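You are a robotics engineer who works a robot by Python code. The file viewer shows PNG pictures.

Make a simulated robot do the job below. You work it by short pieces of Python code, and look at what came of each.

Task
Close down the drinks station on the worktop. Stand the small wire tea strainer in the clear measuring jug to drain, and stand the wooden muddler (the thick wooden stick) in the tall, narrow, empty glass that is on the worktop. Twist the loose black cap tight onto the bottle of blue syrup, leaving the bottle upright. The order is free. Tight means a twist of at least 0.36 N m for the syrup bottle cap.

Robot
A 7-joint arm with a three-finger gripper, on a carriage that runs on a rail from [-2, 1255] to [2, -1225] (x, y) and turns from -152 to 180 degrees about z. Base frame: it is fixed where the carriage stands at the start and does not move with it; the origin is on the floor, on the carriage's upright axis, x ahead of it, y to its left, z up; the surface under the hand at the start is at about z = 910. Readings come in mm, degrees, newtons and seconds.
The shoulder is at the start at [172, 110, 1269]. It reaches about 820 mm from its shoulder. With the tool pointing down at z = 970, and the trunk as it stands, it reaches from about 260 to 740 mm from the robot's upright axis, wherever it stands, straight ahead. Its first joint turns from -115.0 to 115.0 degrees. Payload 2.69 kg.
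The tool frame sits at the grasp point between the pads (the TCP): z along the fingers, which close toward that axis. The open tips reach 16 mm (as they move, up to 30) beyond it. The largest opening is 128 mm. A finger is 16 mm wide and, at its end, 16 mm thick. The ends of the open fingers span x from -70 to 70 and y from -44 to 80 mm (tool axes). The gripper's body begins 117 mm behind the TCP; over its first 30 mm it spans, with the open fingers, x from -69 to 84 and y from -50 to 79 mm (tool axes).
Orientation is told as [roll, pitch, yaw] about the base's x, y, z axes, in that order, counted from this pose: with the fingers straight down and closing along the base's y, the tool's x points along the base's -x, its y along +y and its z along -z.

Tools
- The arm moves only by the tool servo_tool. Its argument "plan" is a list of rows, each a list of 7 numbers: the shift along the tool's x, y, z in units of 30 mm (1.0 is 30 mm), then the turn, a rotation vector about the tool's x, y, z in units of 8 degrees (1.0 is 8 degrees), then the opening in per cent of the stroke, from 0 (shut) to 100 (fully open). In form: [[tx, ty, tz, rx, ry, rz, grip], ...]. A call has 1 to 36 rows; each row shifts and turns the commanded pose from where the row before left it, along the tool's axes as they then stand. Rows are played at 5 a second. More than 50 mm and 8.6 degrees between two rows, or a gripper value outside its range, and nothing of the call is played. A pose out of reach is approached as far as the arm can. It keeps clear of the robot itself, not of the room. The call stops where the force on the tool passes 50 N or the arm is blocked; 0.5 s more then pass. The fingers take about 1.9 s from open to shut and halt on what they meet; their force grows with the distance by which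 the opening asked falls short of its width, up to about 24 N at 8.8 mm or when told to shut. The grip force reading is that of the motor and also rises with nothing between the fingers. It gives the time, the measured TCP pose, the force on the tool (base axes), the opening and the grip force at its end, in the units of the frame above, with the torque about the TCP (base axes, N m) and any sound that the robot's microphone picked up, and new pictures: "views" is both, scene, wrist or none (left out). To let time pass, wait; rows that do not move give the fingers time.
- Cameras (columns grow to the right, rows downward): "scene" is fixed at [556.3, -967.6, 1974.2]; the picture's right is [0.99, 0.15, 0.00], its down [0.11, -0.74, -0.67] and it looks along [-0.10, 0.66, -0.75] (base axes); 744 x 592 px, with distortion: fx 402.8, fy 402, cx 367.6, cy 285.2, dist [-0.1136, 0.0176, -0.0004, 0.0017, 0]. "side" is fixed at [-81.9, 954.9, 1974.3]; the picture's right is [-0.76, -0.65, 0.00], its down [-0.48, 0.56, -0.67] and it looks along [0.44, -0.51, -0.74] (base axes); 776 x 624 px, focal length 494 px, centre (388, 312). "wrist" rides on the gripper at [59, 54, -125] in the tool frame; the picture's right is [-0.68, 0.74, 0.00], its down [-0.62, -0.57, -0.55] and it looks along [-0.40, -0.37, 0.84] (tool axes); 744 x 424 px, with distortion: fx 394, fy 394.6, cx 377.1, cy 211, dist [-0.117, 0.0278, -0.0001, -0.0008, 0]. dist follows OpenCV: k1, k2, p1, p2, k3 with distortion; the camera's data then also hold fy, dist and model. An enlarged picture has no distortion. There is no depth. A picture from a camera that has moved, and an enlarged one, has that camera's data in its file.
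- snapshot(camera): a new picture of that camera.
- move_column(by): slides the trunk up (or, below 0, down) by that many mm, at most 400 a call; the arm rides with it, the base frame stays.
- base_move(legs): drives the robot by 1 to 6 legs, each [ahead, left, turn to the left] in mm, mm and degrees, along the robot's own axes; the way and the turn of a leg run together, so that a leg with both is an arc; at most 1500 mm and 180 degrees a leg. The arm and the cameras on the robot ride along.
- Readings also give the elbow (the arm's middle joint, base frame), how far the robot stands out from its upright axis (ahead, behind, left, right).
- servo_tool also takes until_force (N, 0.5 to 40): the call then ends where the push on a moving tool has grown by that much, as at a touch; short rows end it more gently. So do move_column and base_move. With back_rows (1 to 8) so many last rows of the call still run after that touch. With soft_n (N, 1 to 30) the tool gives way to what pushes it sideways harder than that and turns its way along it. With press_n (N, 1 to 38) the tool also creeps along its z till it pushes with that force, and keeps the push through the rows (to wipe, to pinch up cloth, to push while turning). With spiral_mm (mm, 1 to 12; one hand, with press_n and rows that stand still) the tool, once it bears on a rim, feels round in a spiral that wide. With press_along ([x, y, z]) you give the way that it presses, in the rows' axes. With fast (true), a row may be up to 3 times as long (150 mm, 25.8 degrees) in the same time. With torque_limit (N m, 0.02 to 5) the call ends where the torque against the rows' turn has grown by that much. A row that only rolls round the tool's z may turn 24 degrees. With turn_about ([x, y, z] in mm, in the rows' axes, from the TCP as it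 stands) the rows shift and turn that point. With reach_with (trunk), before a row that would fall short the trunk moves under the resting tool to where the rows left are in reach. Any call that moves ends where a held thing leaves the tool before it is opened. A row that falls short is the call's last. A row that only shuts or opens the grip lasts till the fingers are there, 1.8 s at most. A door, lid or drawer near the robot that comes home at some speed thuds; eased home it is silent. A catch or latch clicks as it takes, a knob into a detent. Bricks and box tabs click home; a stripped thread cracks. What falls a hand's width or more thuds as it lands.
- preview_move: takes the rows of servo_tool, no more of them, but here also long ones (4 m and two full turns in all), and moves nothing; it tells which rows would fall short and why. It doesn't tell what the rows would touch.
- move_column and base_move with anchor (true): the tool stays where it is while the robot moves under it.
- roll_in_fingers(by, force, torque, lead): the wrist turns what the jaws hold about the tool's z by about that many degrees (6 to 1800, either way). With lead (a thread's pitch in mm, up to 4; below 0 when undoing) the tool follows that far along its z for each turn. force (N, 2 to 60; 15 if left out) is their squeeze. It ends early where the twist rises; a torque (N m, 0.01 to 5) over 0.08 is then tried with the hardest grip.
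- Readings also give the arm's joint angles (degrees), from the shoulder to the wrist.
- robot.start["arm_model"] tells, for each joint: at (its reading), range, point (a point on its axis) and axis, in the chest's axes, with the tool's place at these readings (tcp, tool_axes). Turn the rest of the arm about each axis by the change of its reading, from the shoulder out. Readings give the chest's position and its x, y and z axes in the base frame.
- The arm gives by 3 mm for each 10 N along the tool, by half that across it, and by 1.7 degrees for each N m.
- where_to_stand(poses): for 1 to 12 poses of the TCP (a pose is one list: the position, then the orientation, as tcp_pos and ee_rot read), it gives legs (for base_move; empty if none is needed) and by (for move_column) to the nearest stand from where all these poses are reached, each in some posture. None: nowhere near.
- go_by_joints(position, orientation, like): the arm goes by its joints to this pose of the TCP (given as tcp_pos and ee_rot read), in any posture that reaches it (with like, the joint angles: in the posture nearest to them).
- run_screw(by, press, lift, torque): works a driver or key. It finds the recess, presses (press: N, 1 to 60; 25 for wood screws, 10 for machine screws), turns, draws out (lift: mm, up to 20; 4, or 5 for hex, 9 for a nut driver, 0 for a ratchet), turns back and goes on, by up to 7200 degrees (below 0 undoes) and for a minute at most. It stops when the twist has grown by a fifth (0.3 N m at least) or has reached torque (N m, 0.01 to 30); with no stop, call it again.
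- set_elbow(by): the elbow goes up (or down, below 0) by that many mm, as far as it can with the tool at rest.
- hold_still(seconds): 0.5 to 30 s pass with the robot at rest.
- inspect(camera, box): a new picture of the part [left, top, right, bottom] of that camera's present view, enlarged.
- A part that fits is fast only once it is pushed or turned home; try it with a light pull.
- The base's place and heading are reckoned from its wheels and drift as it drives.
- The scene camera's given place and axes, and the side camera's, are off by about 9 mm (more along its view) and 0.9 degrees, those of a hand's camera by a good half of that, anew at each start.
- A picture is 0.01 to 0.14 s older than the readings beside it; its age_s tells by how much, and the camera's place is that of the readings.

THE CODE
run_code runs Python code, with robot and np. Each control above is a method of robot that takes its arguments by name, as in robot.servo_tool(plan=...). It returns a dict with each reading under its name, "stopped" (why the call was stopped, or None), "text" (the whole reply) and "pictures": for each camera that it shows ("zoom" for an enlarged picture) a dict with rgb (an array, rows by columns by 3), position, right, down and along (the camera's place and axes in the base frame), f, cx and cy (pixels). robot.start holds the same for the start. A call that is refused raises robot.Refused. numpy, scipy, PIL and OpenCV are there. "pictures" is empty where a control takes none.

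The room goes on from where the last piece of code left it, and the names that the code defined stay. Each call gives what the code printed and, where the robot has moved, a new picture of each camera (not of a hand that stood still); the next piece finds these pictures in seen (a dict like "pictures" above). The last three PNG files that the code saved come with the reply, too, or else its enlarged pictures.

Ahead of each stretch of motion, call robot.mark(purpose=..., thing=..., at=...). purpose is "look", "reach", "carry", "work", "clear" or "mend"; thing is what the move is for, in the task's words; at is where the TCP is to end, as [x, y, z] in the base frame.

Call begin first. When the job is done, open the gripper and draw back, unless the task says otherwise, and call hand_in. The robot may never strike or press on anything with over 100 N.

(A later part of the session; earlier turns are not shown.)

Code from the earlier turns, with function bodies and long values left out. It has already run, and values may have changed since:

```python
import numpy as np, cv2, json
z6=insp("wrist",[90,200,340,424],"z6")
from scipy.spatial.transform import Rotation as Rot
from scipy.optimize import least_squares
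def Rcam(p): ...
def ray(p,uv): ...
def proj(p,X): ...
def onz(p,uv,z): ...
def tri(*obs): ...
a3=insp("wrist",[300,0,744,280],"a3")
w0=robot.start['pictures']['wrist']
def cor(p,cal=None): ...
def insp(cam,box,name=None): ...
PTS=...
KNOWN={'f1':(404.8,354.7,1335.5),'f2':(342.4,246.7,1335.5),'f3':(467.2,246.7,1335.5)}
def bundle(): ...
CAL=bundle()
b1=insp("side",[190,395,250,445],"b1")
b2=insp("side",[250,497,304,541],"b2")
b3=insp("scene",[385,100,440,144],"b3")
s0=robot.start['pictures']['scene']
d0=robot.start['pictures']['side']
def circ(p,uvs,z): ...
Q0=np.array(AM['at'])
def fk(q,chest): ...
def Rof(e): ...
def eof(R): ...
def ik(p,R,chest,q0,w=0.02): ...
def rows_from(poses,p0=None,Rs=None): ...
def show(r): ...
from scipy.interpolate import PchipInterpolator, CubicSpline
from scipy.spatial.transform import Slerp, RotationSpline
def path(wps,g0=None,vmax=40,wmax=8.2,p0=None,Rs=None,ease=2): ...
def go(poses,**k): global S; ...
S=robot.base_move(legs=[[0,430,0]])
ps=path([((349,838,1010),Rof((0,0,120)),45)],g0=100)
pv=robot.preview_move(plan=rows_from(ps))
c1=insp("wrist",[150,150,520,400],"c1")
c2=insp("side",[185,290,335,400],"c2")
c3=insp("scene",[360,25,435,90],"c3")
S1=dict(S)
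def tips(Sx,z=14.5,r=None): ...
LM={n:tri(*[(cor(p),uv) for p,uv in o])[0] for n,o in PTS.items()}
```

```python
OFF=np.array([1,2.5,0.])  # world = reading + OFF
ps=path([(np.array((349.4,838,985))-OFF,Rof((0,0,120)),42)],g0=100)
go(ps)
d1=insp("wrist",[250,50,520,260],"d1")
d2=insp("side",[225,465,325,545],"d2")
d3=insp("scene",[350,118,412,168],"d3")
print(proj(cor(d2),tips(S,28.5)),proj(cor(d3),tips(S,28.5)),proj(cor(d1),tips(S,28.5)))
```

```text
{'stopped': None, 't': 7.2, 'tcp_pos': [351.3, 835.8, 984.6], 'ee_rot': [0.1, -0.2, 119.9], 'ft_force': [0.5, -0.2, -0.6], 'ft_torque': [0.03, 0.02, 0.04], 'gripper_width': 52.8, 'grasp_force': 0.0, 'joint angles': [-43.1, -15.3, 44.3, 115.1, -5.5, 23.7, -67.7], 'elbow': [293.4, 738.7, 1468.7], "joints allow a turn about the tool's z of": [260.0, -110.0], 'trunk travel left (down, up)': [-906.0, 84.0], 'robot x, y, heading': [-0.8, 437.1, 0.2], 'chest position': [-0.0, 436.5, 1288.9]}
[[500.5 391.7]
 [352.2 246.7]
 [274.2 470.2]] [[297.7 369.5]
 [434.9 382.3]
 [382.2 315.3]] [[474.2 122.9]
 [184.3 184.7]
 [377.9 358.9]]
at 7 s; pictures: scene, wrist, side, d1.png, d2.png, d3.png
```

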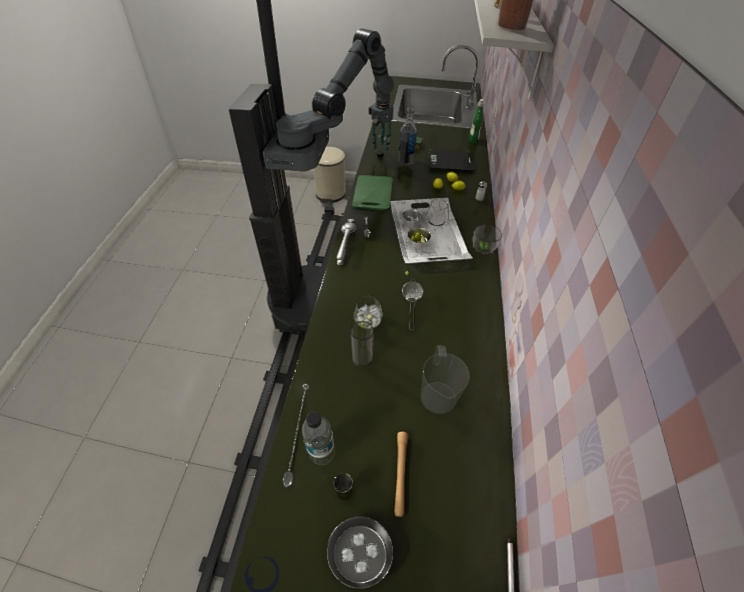

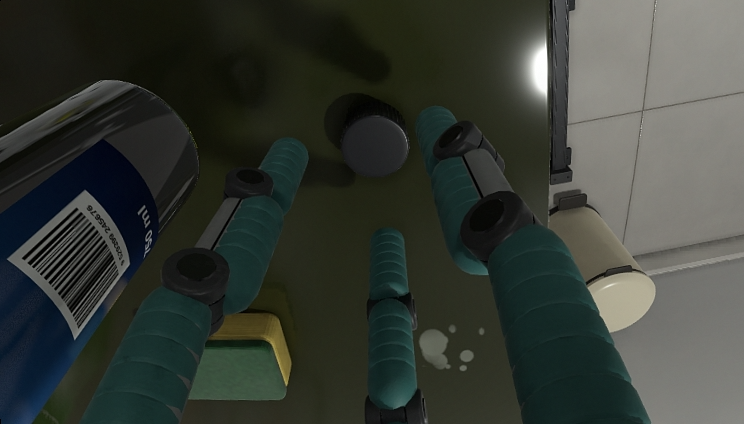

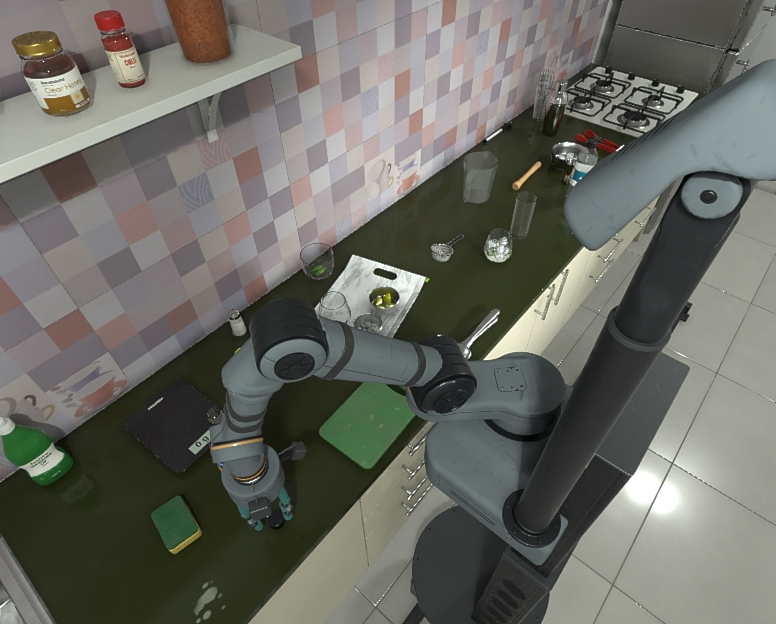

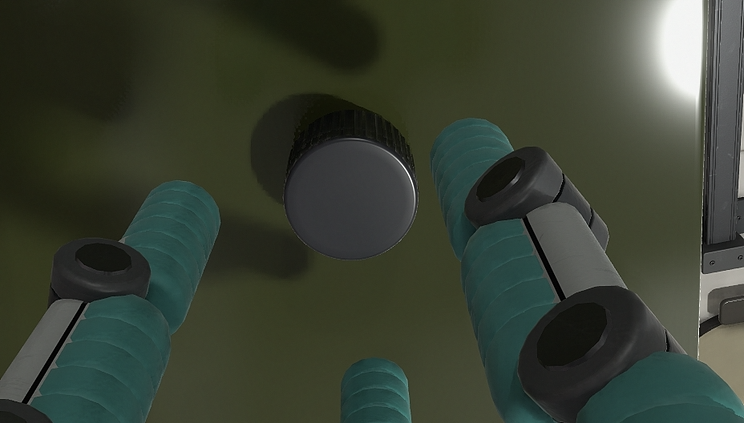

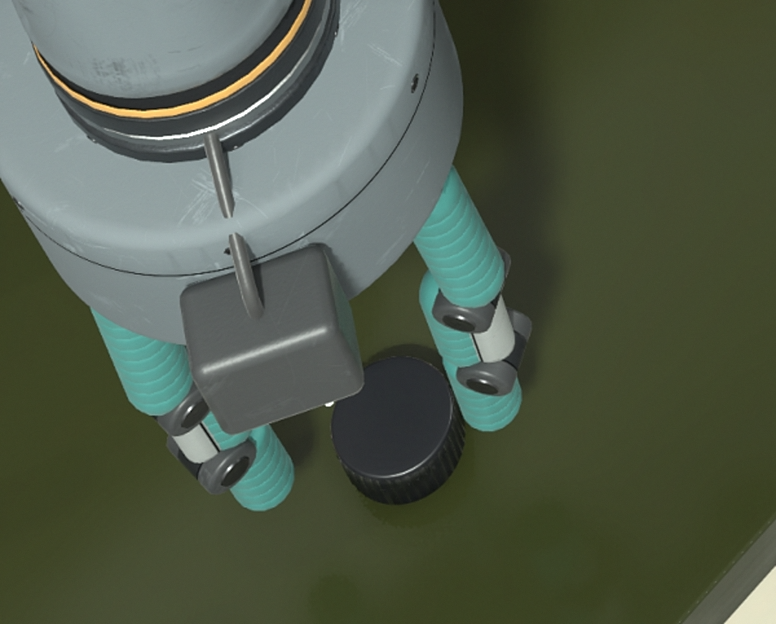

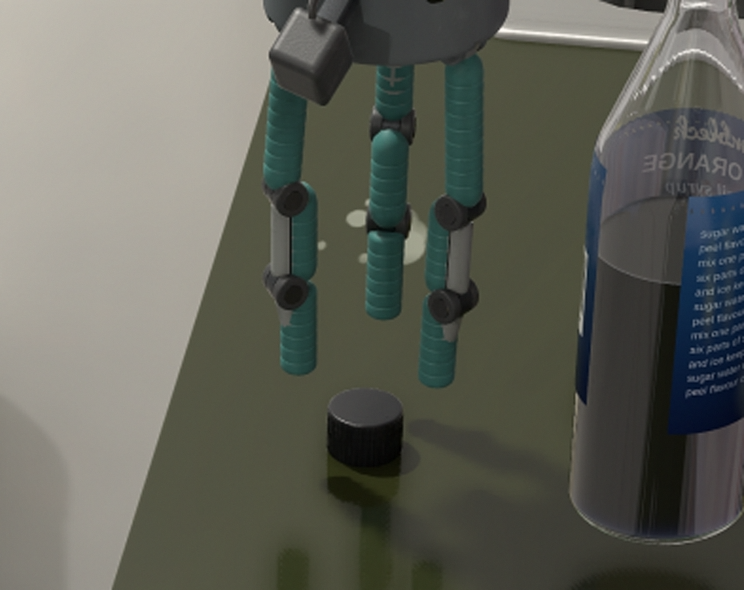

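```python
S2=dict(S)
T=tips(S,28.5);print(T)
print(tri((cor(d2),(490,399)),(cor(d3),(298,366))),tri((cor(d2),(263,478)),(cor(d3),(383,311))))
for z in (926,928.5,931): print(z,circ(d1,[(284,200),(352,137),(418.5,198),(350,260),(304,243),(398,242)],z))
print(tri((cor(d3),(365,408)),(cor(b2),(370,306))))
print(S['text'])
```

```text
[[321.4 818.7 956.2]
 [381.  818.6 956. ]
 [351.3 870.3 956.2]]
(array([321.7, 821.7, 956.2]), array([0.4, 0.4])) (array([351.6, 873.4, 956.5]), array([0.2, 0.2]))
926 (array([351.7, 842.9]), np.float64(16.67), array([ 0. , -0.1,  0.2, -0.1,  0.1, -0.1]))
928.5 (array([351.4, 841.8]), np.float64(16.44), array([ 0. , -0.1,  0.2, -0.1,  0.1, -0.1]))
931 (array([351.2, 840.7]), np.float64(16.2), array([ 0. , -0.1,  0.2, -0.1,  0.1, -0.1]))
(array([348.9, 838.2, 929.5]), array([0.2, 0.2]))
t: 7.2
tcp_pos: [351.3, 835.8, 984.6]
ee_rot: [0.1, -0.2, 119.9]
ft_force: [0.5, -0.2, -0.6]
ft_torque: [0.03, 0.02, 0.04]
gripper_width: 52.8
grasp_force: 0.0
joint angles: [-43.1, -15.3, 44.3, 115.1, -5.5, 23.7, -67.7]
elbow: [293.4, 738.7, 1468.7]
joints allow a turn about the tool's z of: [260.0, -110.0]
trunk travel left (down, up): [-906.0, 84.0]
robot x, y, heading: [-0.8, 437.1, 0.2]
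stands out: [421.0, 219.0, 1028.0, 1873.0]
chest position: [-0.0, 436.5, 1288.9]
chest axes: [[1.0, 0.0032, -0.0002], [-0.0032, 1.0, 0.0002], [0.0002, -0.0002, 1.0]]
at 7 s; pictures: none, as the robot has not moved
```

```python
for p in (z6,a3,w0): p['st']=0
for p in (c1,d1): p['st']=1
for n,uv in {'t1':(133,282.5),'t2':(314.5,348.5),'t3':(249,65),'t4':(464.5,172),'l1':(578,134),'l2':(522.5,78),'l3':(613.5,81.5),'g2':(344.5,253),'b1':(228.5,244),'b2':(263,181.5),'g3':(393,363)}.items():
    if len([1 for p,_ in PTS[n] if p is c1])==0: PTS[n].append((c1,uv))
PTS['btop']=[(b1,(305,214)),(b3,(348,101))]
PTS['cap']=[(d3,(365,408)),(b2,(370,306)),(d1,(351.5,196.5))]
TIPOBS=[(S1,14.5,c2,0,(223,489)),(S1,14.5,c2,1,(625,376)),(S1,14.5,c2,2,(367,184)),(S1,14.5,c3,0,(346,446)),(S1,14.5,c3,1,(196,523)),(S1,14.5,c3,2,(451,541)),
 (S2,28.5,d2,0,(490,399)),(S2,28.5,d2,2,(263,478)),(S2,28.5,d3,0,(298,366)),(S2,28.5,d3,1,(435.5,378)),(S2,28.5,d3,2,(383,311))]
SIL=[(S2,28.7,d1,0,[(470,118),(432,142),(497,126)]),(S2,28.7,d1,1,[(181,180),(219,210),(205,190)]),(S2,28.7,d1,2,[(375,358),(348,369),(402,371)]),
 (robot.start,14.7,a3,0,[(351,128),(390,88),(362,102)]),(S1,14.7,c1,2,[(488,253),(465,263),(510,262)]),(robot.start,14.7,w0,1,[(180,124),(204,145),(196,132)])]
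def drift(X,d,c=np.array([0,437,0.])):
    return Rot.from_euler('z',d[2],degrees=True).apply(np.array(X)-c)+c+[d[0],d[1],0]
def corw(p,cal,d):
    q=cor(p,cal)
    if p['cam']=='wrist' and p['st']==1:
        q['position']=drift(q['position'],d);Rz=Rot.from_euler('z',d[2],degrees=True)
        for k in('right','down','along'): q[k]=Rz.apply(q[k])
    return q
def bundle():
    names=list(PTS);X0=np.array([tri(*PTS[n])[0] for n in names])
    def un(x): return {'scene':x[0:6],'side':x[6:12],'wrist':x[12:18]},x[18:21],x[21:].reshape(-1,3)
    def res(x,v=False):
        cal,d,X=un(x);r=[];cache={}
        def C(p):
            if id(p) not in cache: cache[id(p)]=corw(p,cal,d)
            return cache[id(p)]
        r+=list(cal['scene']/[6,6,9,.6,.6,.6]);r+=list(cal['side']/[6,6,9,.6,.6,.6]);r+=list(cal['wrist']/[3,3,5,.35,.35,.35]);r+=list(d/[2,5,.2])
        for n,P in zip(names,X):
            for p,uv in PTS[n]: r+=list((proj(C(p),P)-uv)/max(1,p['f']/2000,2*(p is d1)))
            if n in KNOWN: r+=list((P-KNOWN[n])/1.0)
            if v: print(n,P,[np.round(proj(C(p),P)-uv,1).tolist() for p,uv in PTS[n]])
        for Sx,z,p,i,uv in TIPOBS:
            e=proj(C(p),drift(tips(Sx,z)[i],d))-uv;r+=list(e/2.5)
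            if v: print('tip',e)
        for Sx,z,p,i,uvs in SIL:
            t=tips(Sx,z)[i];e=[np.linalg.norm(onz(cor(p,cal),uv,t[2])-t)-7.3 for uv in uvs];r+=list(np.array(e)/.4)
            if v: print('sil',np.array(e))
        return np.array(r)
    s=least_squares(res,np.r_[CAL['scene'],CAL['side'],CAL['wrist'],0,3,0,X0.ravel()],loss='soft_l1',f_scale=2,max_nfev=30)
    cal,d,X=un(s.x)
    with np.printoptions(precision=2): print(cal,d)
    res(s.x,True)
    return cal,d,dict(zip(names,X))
CAL,D1,LM=bundle()
```

```text
{'scene': array([ 0.78, -3.24, 13.29, -0.06,  0.27, -0.6 ]), 'side': array([-7.6 ,  3.98, -7.12,  0.22, -0.36,  0.48]), 'wrist': array([ 2.04, -3.49,  7.16, -0.55,  0.04, -0.09])} [ 0.39  3.08 -0.01]
srim [579.3 -59.  945.8] [[-0.3, 0.2], [0.1, -0.6], [0.4, -0.5]]
send [ 590.2 -196.4  913. ] [[0.0, -0.0], [0.4, -0.1], [0.4, -0.1]]
gtop [ 451.  -325.6 1059. ] [[-0.3, -0.1], [0.4, 0.5], [0.6, 0.8]]
itop [ 446.5 -181.9  998.4] [[-0.0, 0.0], [-0.2, 0.2], [-0.3, 0.2]]
leaf [551.8  52.3 911.5] [[-0.1, -0.0], [-0.2, 0.3], [-0.2, 0.3]]
t1 [544.4  72.2 941.5] [[0.4, -0.3], [-0.2, -0.1], [-1.3, 0.1], [0.4, -0.6]]
t2 [783.6 138.4 942.5] [[0.5, -0.5], [0.0, 0.5], [-0.8, 0.5], [-0.1, -0.6]]
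t3 [446.7 429.5 942.3] [[-0.8, 0.2], [-0.6, 0.2], [0.1, 0.6]]
t4 [687.2 494.6 942.3] [[0.6, -0.3], [0.3, 0.7], [-0.3, 0.2]]
b1 [579.5 223.6 949. ] [[-1.0, -0.2], [0.1, 0.3], [0.3, 2.2], [0.5, -0.6]]
b2 [544.5 332.6 953.4] [[-0.5, -0.2], [0.3, 0.7], [0.3, 1.2], [0.2, -0.1]]
g2 [ 645.9  360.  1002.2] [[-0.1, 0.1], [-0.4, -0.6], [-0.1, -0.5]]
g3 [836.5 240.  983.7] [[0.4, -0.5], [-0.3, 0.3], [-0.6, 0.5], [-0.3, -0.7]]
l1 [735.7 613.  932.1] [[1.2, -0.5], [0.4, 0.1], [-0.5, -0.8], [0.1, 0.3]]
l2 [641.6 612.7 931.2] [[-0.2, 0.1], [-0.2, -0.1], [-0.1, 0.1]]
l3 [706.5 677.4 931.5] [[-0.1, -0.0], [0.0, 0.5], [0.0, 0.6]]
sp [357.3 345.7 912.7] [[-0.7, 0.2], [-0.7, -0.3]]
btop [ 479.5  816.5 1183.5] [[-0.8, -0.6], [-1.5, 0.7]]
cap [348.9 838.7 929.8] [[-0.9, -0.5], [-3.9, -0.7], [0.8, -1.6]]
f1 [ 404.   356.  1335.3] [[0.3, 0.5], [0.2, -0.6]]
f2 [ 341.4  247.2 1335.1] [[0.6, 0.1], [0.2, -0.4]]
f3 [ 466.9  247.5 1335.4] [[-0.2, 0.5], [-0.1, -0.6]]
tip [-0.1  2.7]
tip [0.2 1. ]
tip [1.2 3.1]
tip [ 0.9 -0.1]
tip [ 0.  -1.6]
tip [ 1.2 -0.8]
tip [ 1.4 -1.1]
tip [ 1.3 -1.3]
tip [0.5 0.3]
tip [0.5 1.4]
tip [0.1 1.1]
sil [-2.  -0.3 -0.7]
sil [-1.8  0.7 -0.9]
sil [-2.5 -1.2 -0.4]
sil [-0.2  1.6  0.8]
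sil [0.4 0.5 0.3]
sil [1.6 0.1 0.6]
at 7 s; pictures: none, as the robot has not moved
```

```python
OFF=np.array([0.4,3.1,0])
ps=path([((348.6,835.6,943.5),Rof((0,0,120)),40)],g0=42,vmax=18)
ps.append((ps[-1][0],ps[-1][1],0))
go(ps)
d1=insp("wrist",[250,90,520,300],"d1")
d3=insp("scene",[350,122,412,172],"d3")
```

```text
{'stopped': None, 't': 13.7, 'tcp_pos': [348.6, 836.1, 942.9], 'ee_rot': [0.0, 0.3, 119.9], 'ft_force': [0.4, -0.3, -0.2], 'ft_torque': [0.01, 0.02, 0.02], 'gripper_width': 31.9, 'grasp_force': 24.2, 'joint angles': [-43.6, -15.4, 51.6, 114.1, -5.3, 16.7, -63.9], 'elbow': [303.0, 754.1, 1438.4], "joints allow a turn about the tool's z of": [260.0, -110.0], 'trunk travel left (down, up)': [-906.0, 84.0], 'robot x, y, heading': [-0.8, 437.1, 0.2], 'chest position': [-0.2, 436.8, 1288.9]}
at 15 s; pictures: scene, wrist, side, d1.png, d3.png
```

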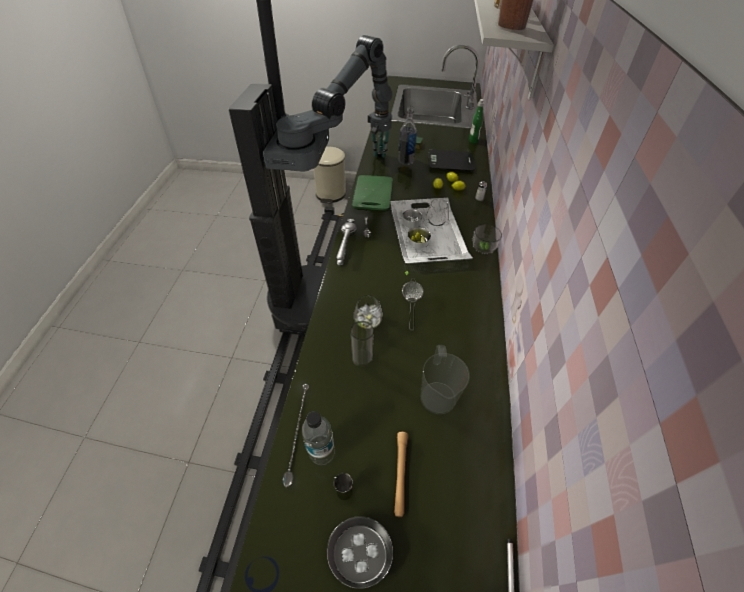

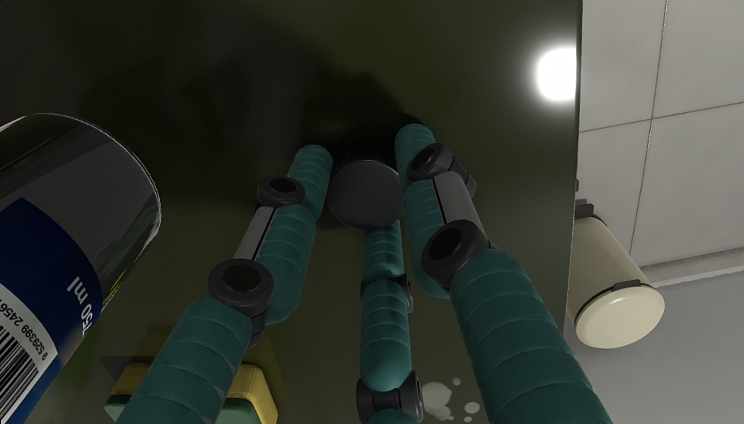

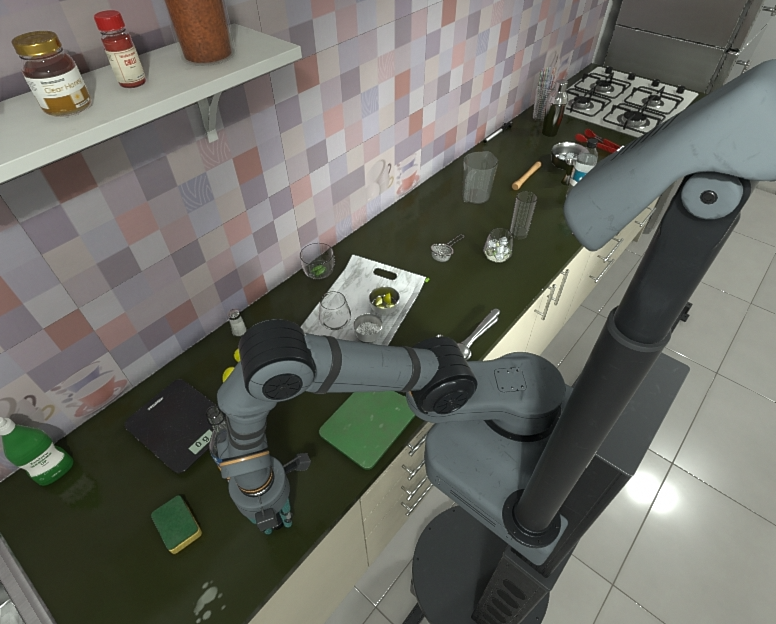

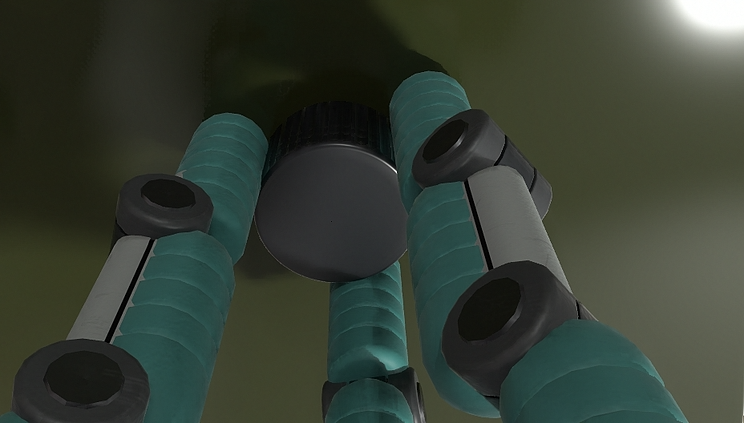

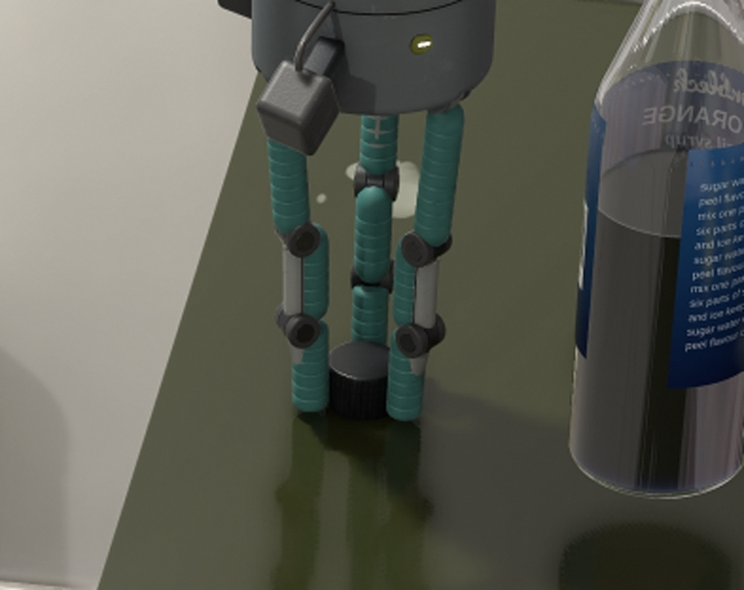

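```python
Sg=dict(S);capg=d1
robot.mark(purpose="carry",thing="loose black cap",at=[479,813,1205])
ps=path([((352,835,1130),Rof((0,0.2,140)),0),((400,827,1243),Rof((0,0.1,163)),0),((479.3,813.2,1230),Rof((0,0,180)),0)],g0=0,vmax=38)
for p,R,g in ps: print(p,eof(R))
print(robot.preview_move(plan=rows_from(ps))['text'])
go(ps)
e1=insp("wrist",[250,70,500,260],"e1")
e2=insp("side",[175,375,250,435],"e2")
e3=insp("scene",[388,88,434,124],"e3")
```

```text
[348.6 836.1 955.3] [  0.    0.3 121.2]
[348.7 836.1 980. ] [  0.    0.3 123.7]
[ 349.1  835.9 1017.2] [  0.    0.3 127.7]
[ 349.7  835.7 1054.3] [  0.    0.2 131.6]
[ 350.7  835.4 1091.4] [  0.    0.2 135.7]
[ 351.9  835.  1128.5] [  0.    0.2 139.8]
[ 357.1  834.1 1165.2] [  0.    0.2 145.9]
[ 367.6  832.3 1200.8] [  0.    0.2 151.4]
[ 384.8  829.5 1233.4] [  0.    0.1 157.9]
[ 409.4  825.4 1242.9] [  0.    0.1 166. ]
[ 444.1  819.4 1239.8] [  0.    0.  173.7]
[ 467.8  815.2 1234.1] [  0.   0. 178.]
[ 479.3  813.2 1230. ] [  0.   0. 180.]
every row is in reach
{'stopped': None, 't': 19.0, 'tcp_pos': [476.6, 811.7, 1231.8], 'ee_rot': [0.0, -0.1, 179.7], 'ft_force': [0.4, 0.4, -0.2], 'ft_torque': [0.01, 0.01, -0.02], 'gripper_width': 31.5, 'grasp_force': 23.9, 'joint angles': [-30.0, -16.1, 29.4, 71.7, -28.3, 94.4, -161.9], 'elbow': [314.1, 641.0, 1520.2], "joints allow a turn about the tool's z of": [360.0, -10.0], 'trunk travel left (down, up)': [-906.0, 84.0], 'robot x, y, heading': [-0.8, 437.1, 0.2], 'chest position': [-0.1, 436.8, 1289.2]}
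at 20 s; pictures: scene, wrist, side, e1.png, e2.png, e3.png
```

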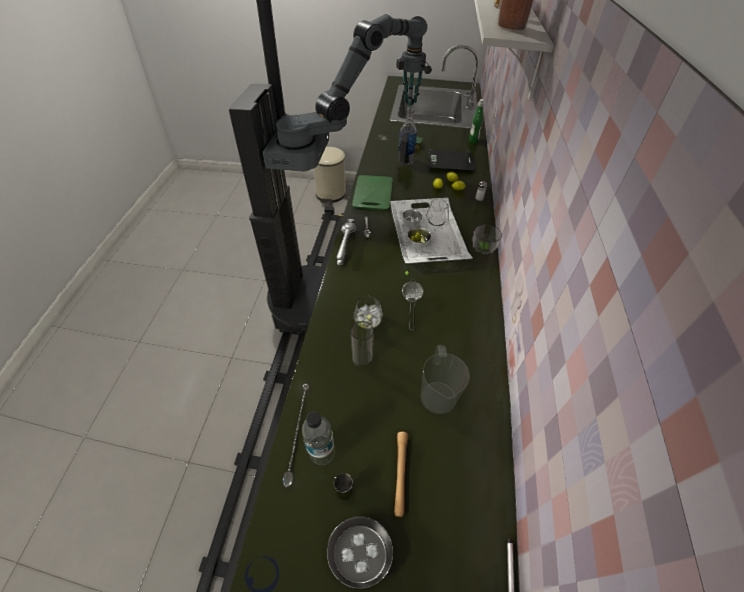

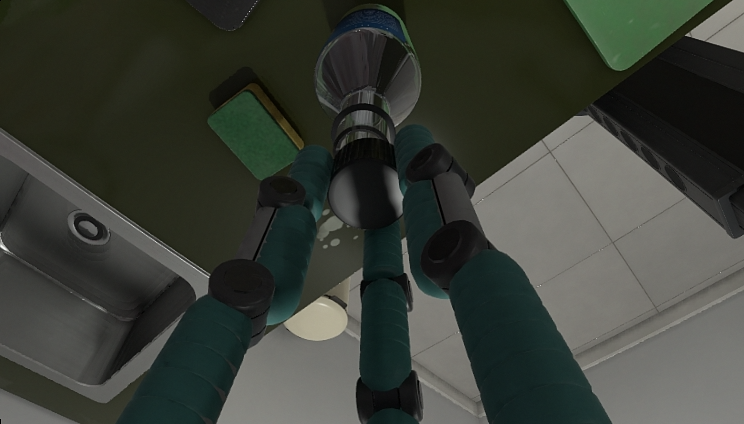

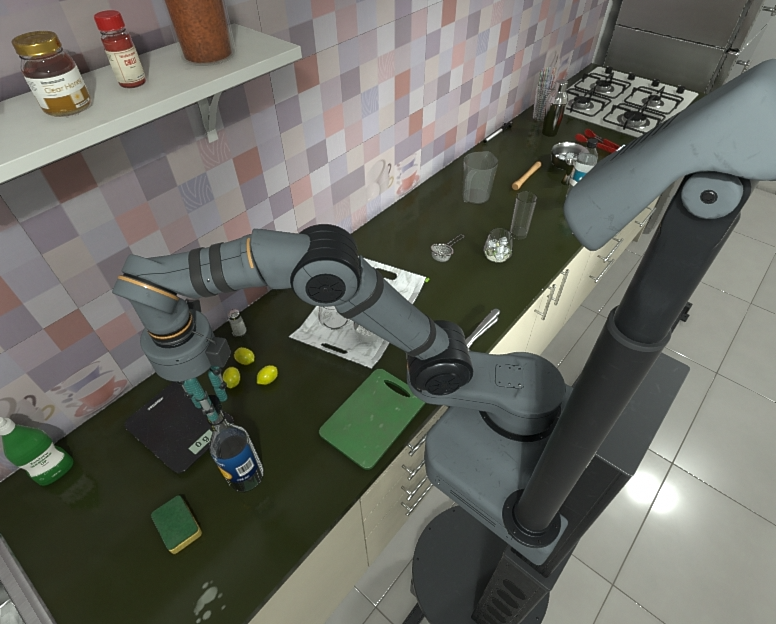

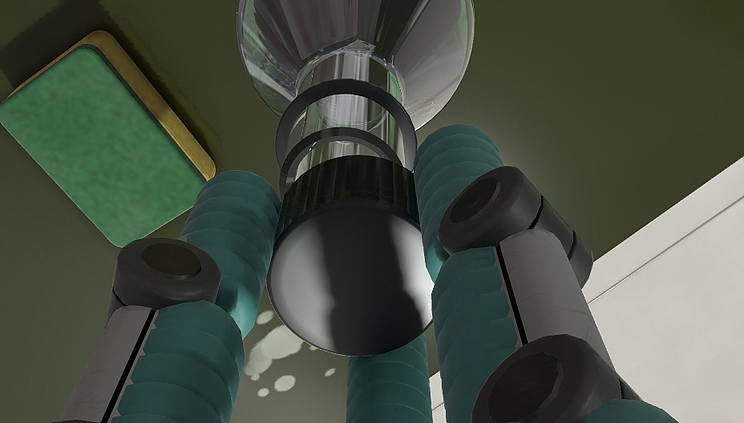

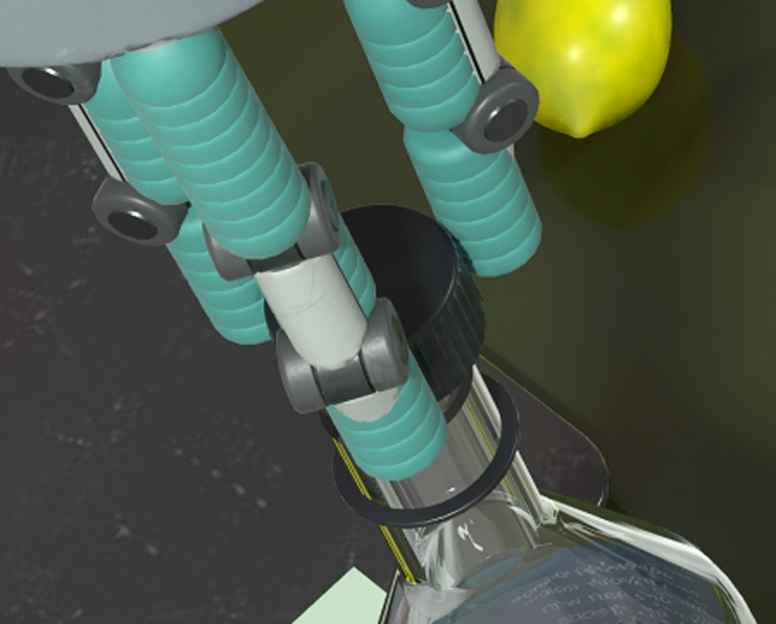

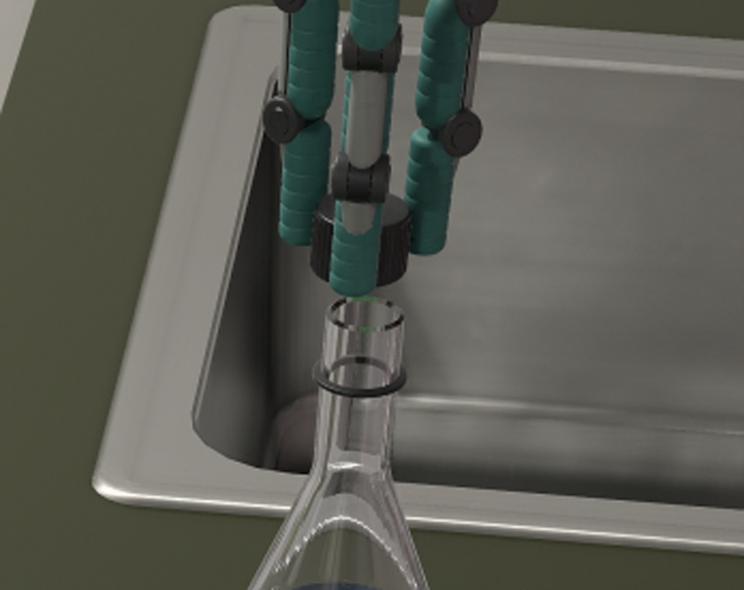

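```python
zt=S['tcp_pos'][2]-13.3
print('side cap',circ(e2,[(342,212),(385,205),(440,225),(460,265),(440,315),(265,315)],zt))
print('side ring',circ(e2,[(334,470),(410,528),(519,425),(490,490),(360,515)],1161.5))
print('side mouth',circ(b1,[(212,240),(325,135),(398,195),(290,294),(245,167),(370,258)],1183.5))
def ony(p,uv,y):
    o,d=ray(cor(p),uv);return o+d*(y-o[1])/d[1]
print('scene',ony(e3,(362,217),815),ony(e3,(359.5,265),815),ony(e3,(365,314),816.5),ony(e3,(360,376),816.5))
print('wrist cap',circ(e1,[(267,275),(350,198),(352,356),(290,328),(410,341),(290,222)],zt))
print('wrist ring',circ(e1,[(276,150),(345,80),(416,148),(297,100),(395,100)],1162.5))
print('wrist mouth',circ(e1,[(280,185),(342,127),(300,142),(390,148)],1183.5))
```

```text
side cap (array([475.9, 814.9]), np.float64(16.33), array([ 0.1, -0.1, -0.2,  0.3, -0.1,  0. ]))
side ring (array([480.3, 816.5]), np.float64(16.36), array([-0. ,  0.1,  0.1, -0.1, -0. ]))
side mouth (array([479.4, 816.5]), np.float64(13.46), array([-0. , -0. , -0.1, -0. ,  0.1,  0.1]))
scene [ 476.1  815.  1216.6] [ 476.7  815.  1200.5] [ 480.1  816.5 1183.5] [ 480.3  816.5 1162.1]
wrist cap (array([474.9, 813.7]), np.float64(16.4), array([-0.2,  0. ,  0.3, -0.1, -0.2,  0.1]))
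wrist ring (array([478.5, 815.6]), np.float64(16.2), array([ 0.1,  0.1, -0.1, -0.2,  0. ]))
wrist mouth (array([478.9, 815.4]), np.float64(13.22), array([ 0.,  0., -0., -0.]))
at 20 s; pictures: none, as the robot has not moved
```

```python
R=Rof((0,0.1,179.7))
go([((479.2,812.9,1227),R,0),((480.4,813.4,1222),R,0),((480.4,813.4,1219),R,0)])
e1=insp("wrist",[250,70,500,260],"e1")
e3=insp("scene",[388,88,434,124],"e3")
```

```text
{'stopped': None, 't': 20.5, 'tcp_pos': [479.6, 813.0, 1218.8], 'ee_rot': [-0.1, 0.4, 179.7], 'ft_force': [0.1, -0.4, -1.2], 'ft_torque': [0.02, -0.01, 0.01], 'gripper_width': 31.5, 'grasp_force': 23.6, 'joint angles': [-29.8, -16.5, 30.3, 73.2, -27.2, 90.7, -160.1], 'elbow': [318.1, 643.9, 1520.0], "joints allow a turn about the tool's z of": [360.0, -10.0], 'trunk travel left (down, up)': [-906.0, 84.0], 'robot x, y, heading': [-0.8, 437.1, 0.2], 'chest position': [-0.3, 436.8, 1289.2]}
at 21 s; pictures: scene, wrist, side, e1.png, e3.png
```

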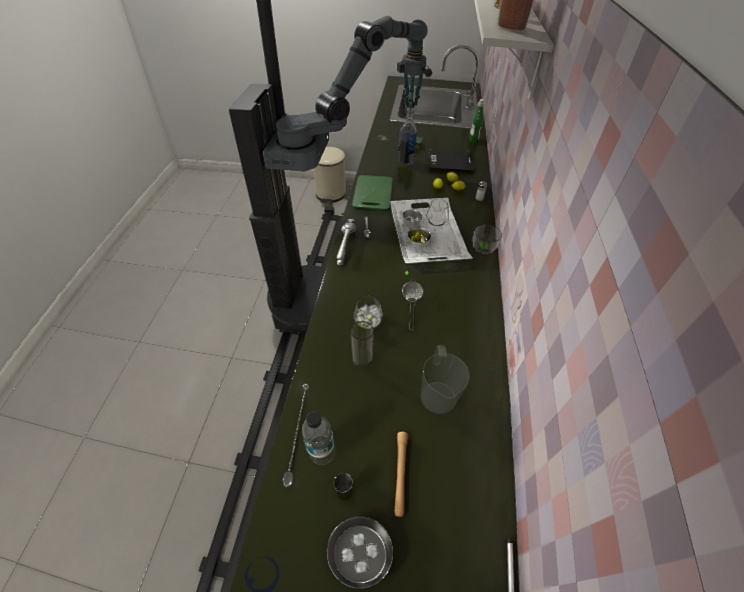

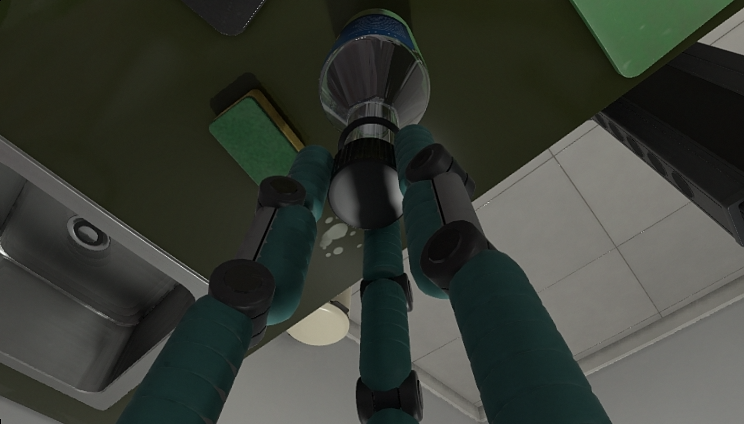

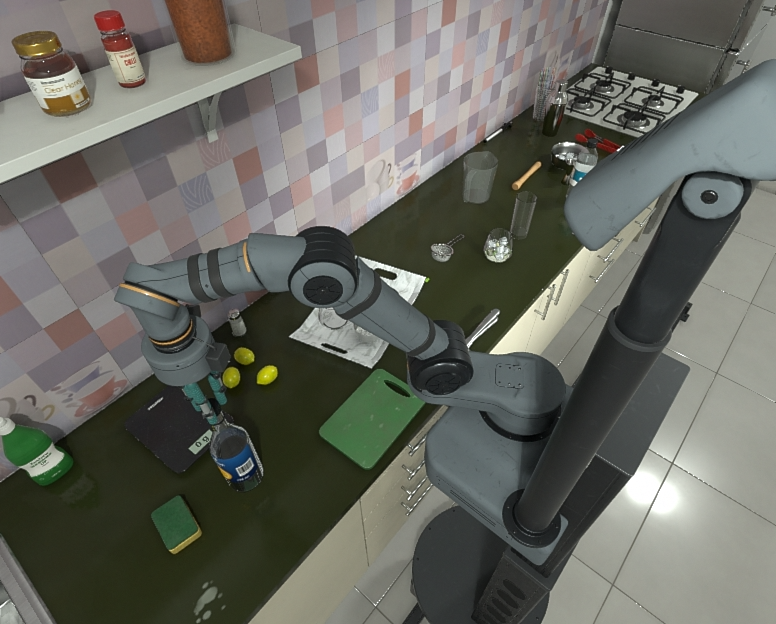

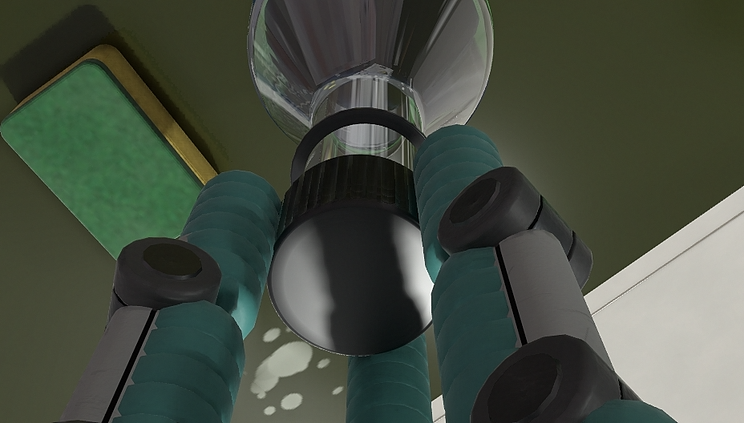

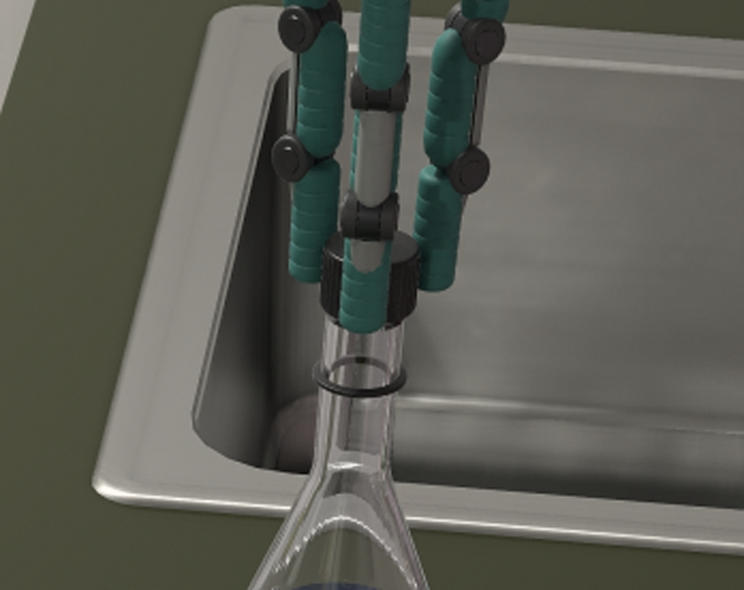

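```python
zt=S['tcp_pos'][2]-13.3
cc=circ(e1,[(267,275),(350,198),(352,356),(290,328),(410,341),(290,222)],zt);rr=circ(e1,[(291,178),(362,108),(312,128),(420,132)],1162.5)
print(cc,rr)
p=np.array(S['tcp_pos']);R=Rof(S['ee_rot'])
dxy=np.array([0.7,0.4,0])
go([(p+dxy*min(1,i)+[0,0,-1.5*i],R,0) for i in range(1,15)],until_force=5)
e3=insp("scene",[388,88,434,124],"e3")
e2=insp("side",[175,380,250,440],"e2")
```

```text
(array([479.5, 817.6]), np.float64(16.53), array([-0.1,  0. ,  0.3, -0.1, -0.2,  0.1])) (array([479.5, 817.1]), np.float64(16.3), array([ 0.,  0., -0., -0.]))
{'stopped': "stopped in row 5: the force on the tool changed by as much as was asked; the commanded pose now lies on the row's line, as far along as the tool got", 't': 22.0, 'tcp_pos': [482.2, 814.2, 1216.2], 'ee_rot': [-0.1, 0.4, 179.7], 'ft_force': [0.8, -0.2, 0.1], 'ft_torque': [-0.03, 0.01, 0.02], 'gripper_width': 31.5, 'grasp_force': 24.0, 'joint angles': [-29.7, -16.5, 30.8, 73.1, -26.9, 90.2, -160.0], 'elbow': [319.9, 642.4, 1516.9], "joints allow a turn about the tool's z of": [360.0, -10.0], 'trunk travel left (down, up)': [-907.0, 83.0], 'robot x, y, heading': [-0.8, 437.1, 0.2], 'chest position': [-0.3, 436.8, 1289.1], 'stopped in row 5': "the force on the tool changed by as much as was asked; the commanded pose now lies on the row's line, as far along as the tool got"}
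at 22 s; pictures: scene, wrist, side, e3.png, e2.png
```

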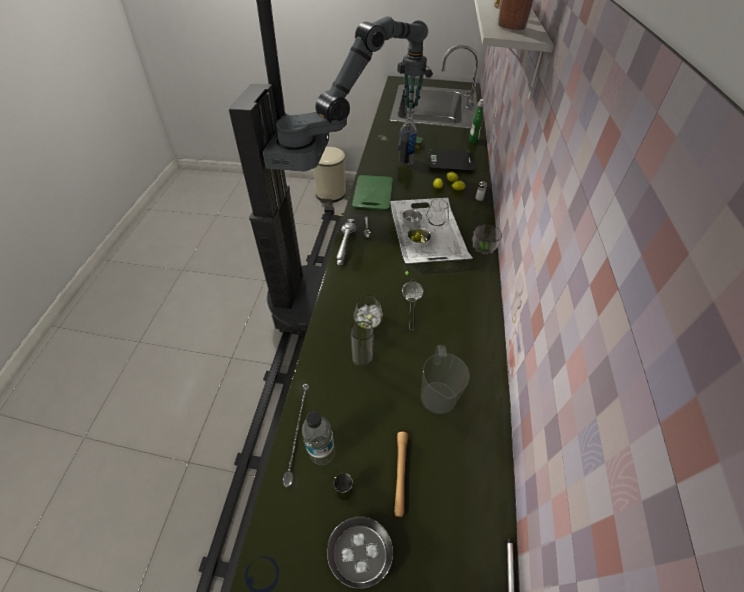

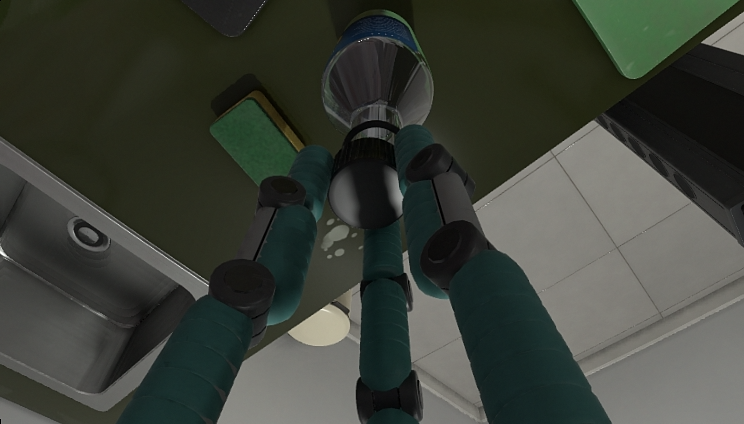

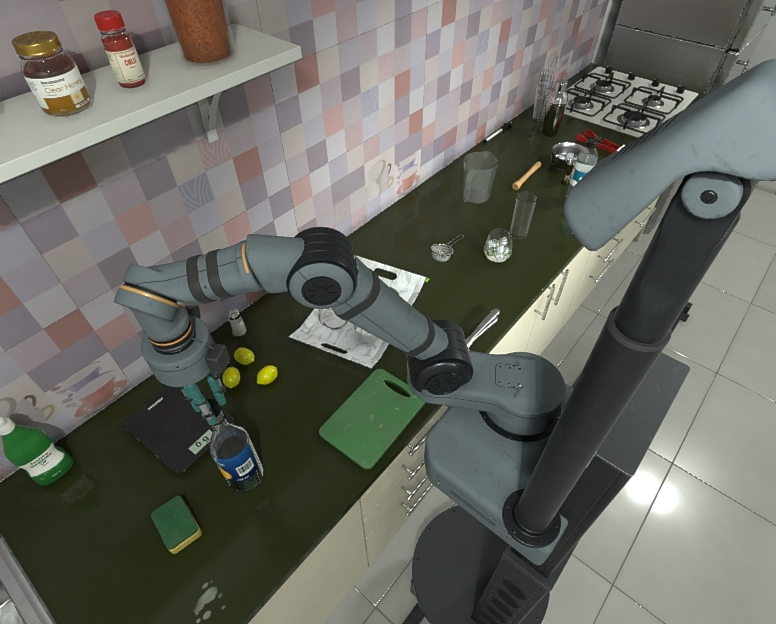

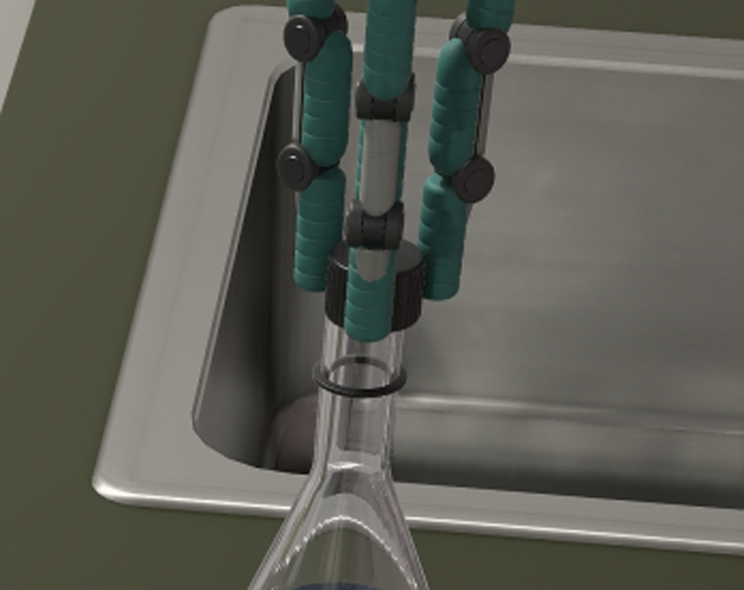

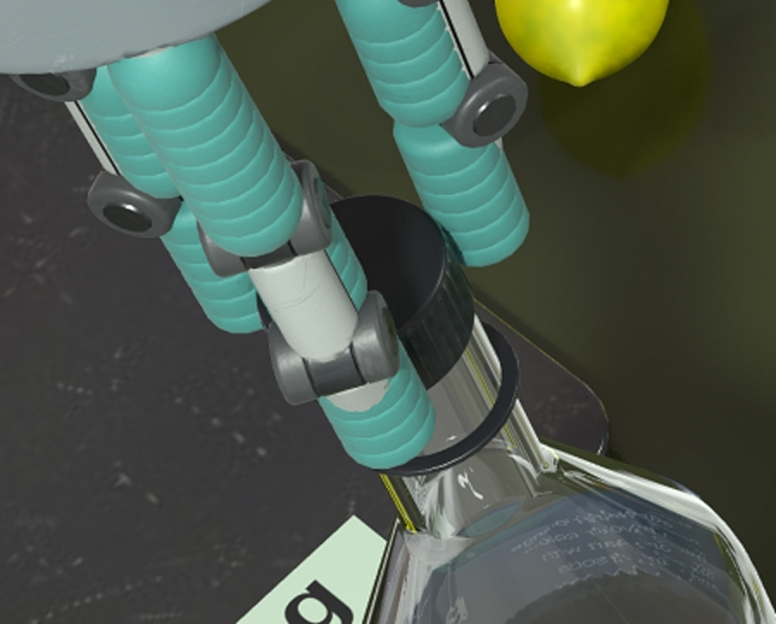

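```python
robot.mark(purpose="mend",thing="loose black cap",at=[479.6,812.9,1216.7])
p=np.array(S['tcp_pos']);R=Rof(S['ee_rot'])
go([((480.9,813.5,1216.9),R,0),((479.6,812.9,1216.9),R,0),((479.6,812.9,1216.9),R,0)])
e3=insp("scene",[388,88,434,124],"e3")
e1=insp("wrist",[250,70,500,260],"e1")
```

```text
{'stopped': None, 't': 23.0, 'tcp_pos': [479.2, 813.6, 1217.4], 'ee_rot': [-0.1, 0.4, 179.7], 'ft_force': [-0.7, 0.3, -0.8], 'ft_torque': [0.04, -0.01, 0.01], 'gripper_width': 31.5, 'grasp_force': 24.1, 'joint angles': [-29.6, -16.8, 30.2, 74.0, -26.8, 89.8, -159.7], 'elbow': [316.9, 642.5, 1522.2], "joints allow a turn about the tool's z of": [360.0, -10.0], 'trunk travel left (down, up)': [-907.0, 83.0], 'robot x, y, heading': [-0.8, 437.1, 0.2], 'chest position': [-1.6, 437.8, 1289.8]}
at 23 s; pictures: scene, wrist, side, e3.png, e1.png
```

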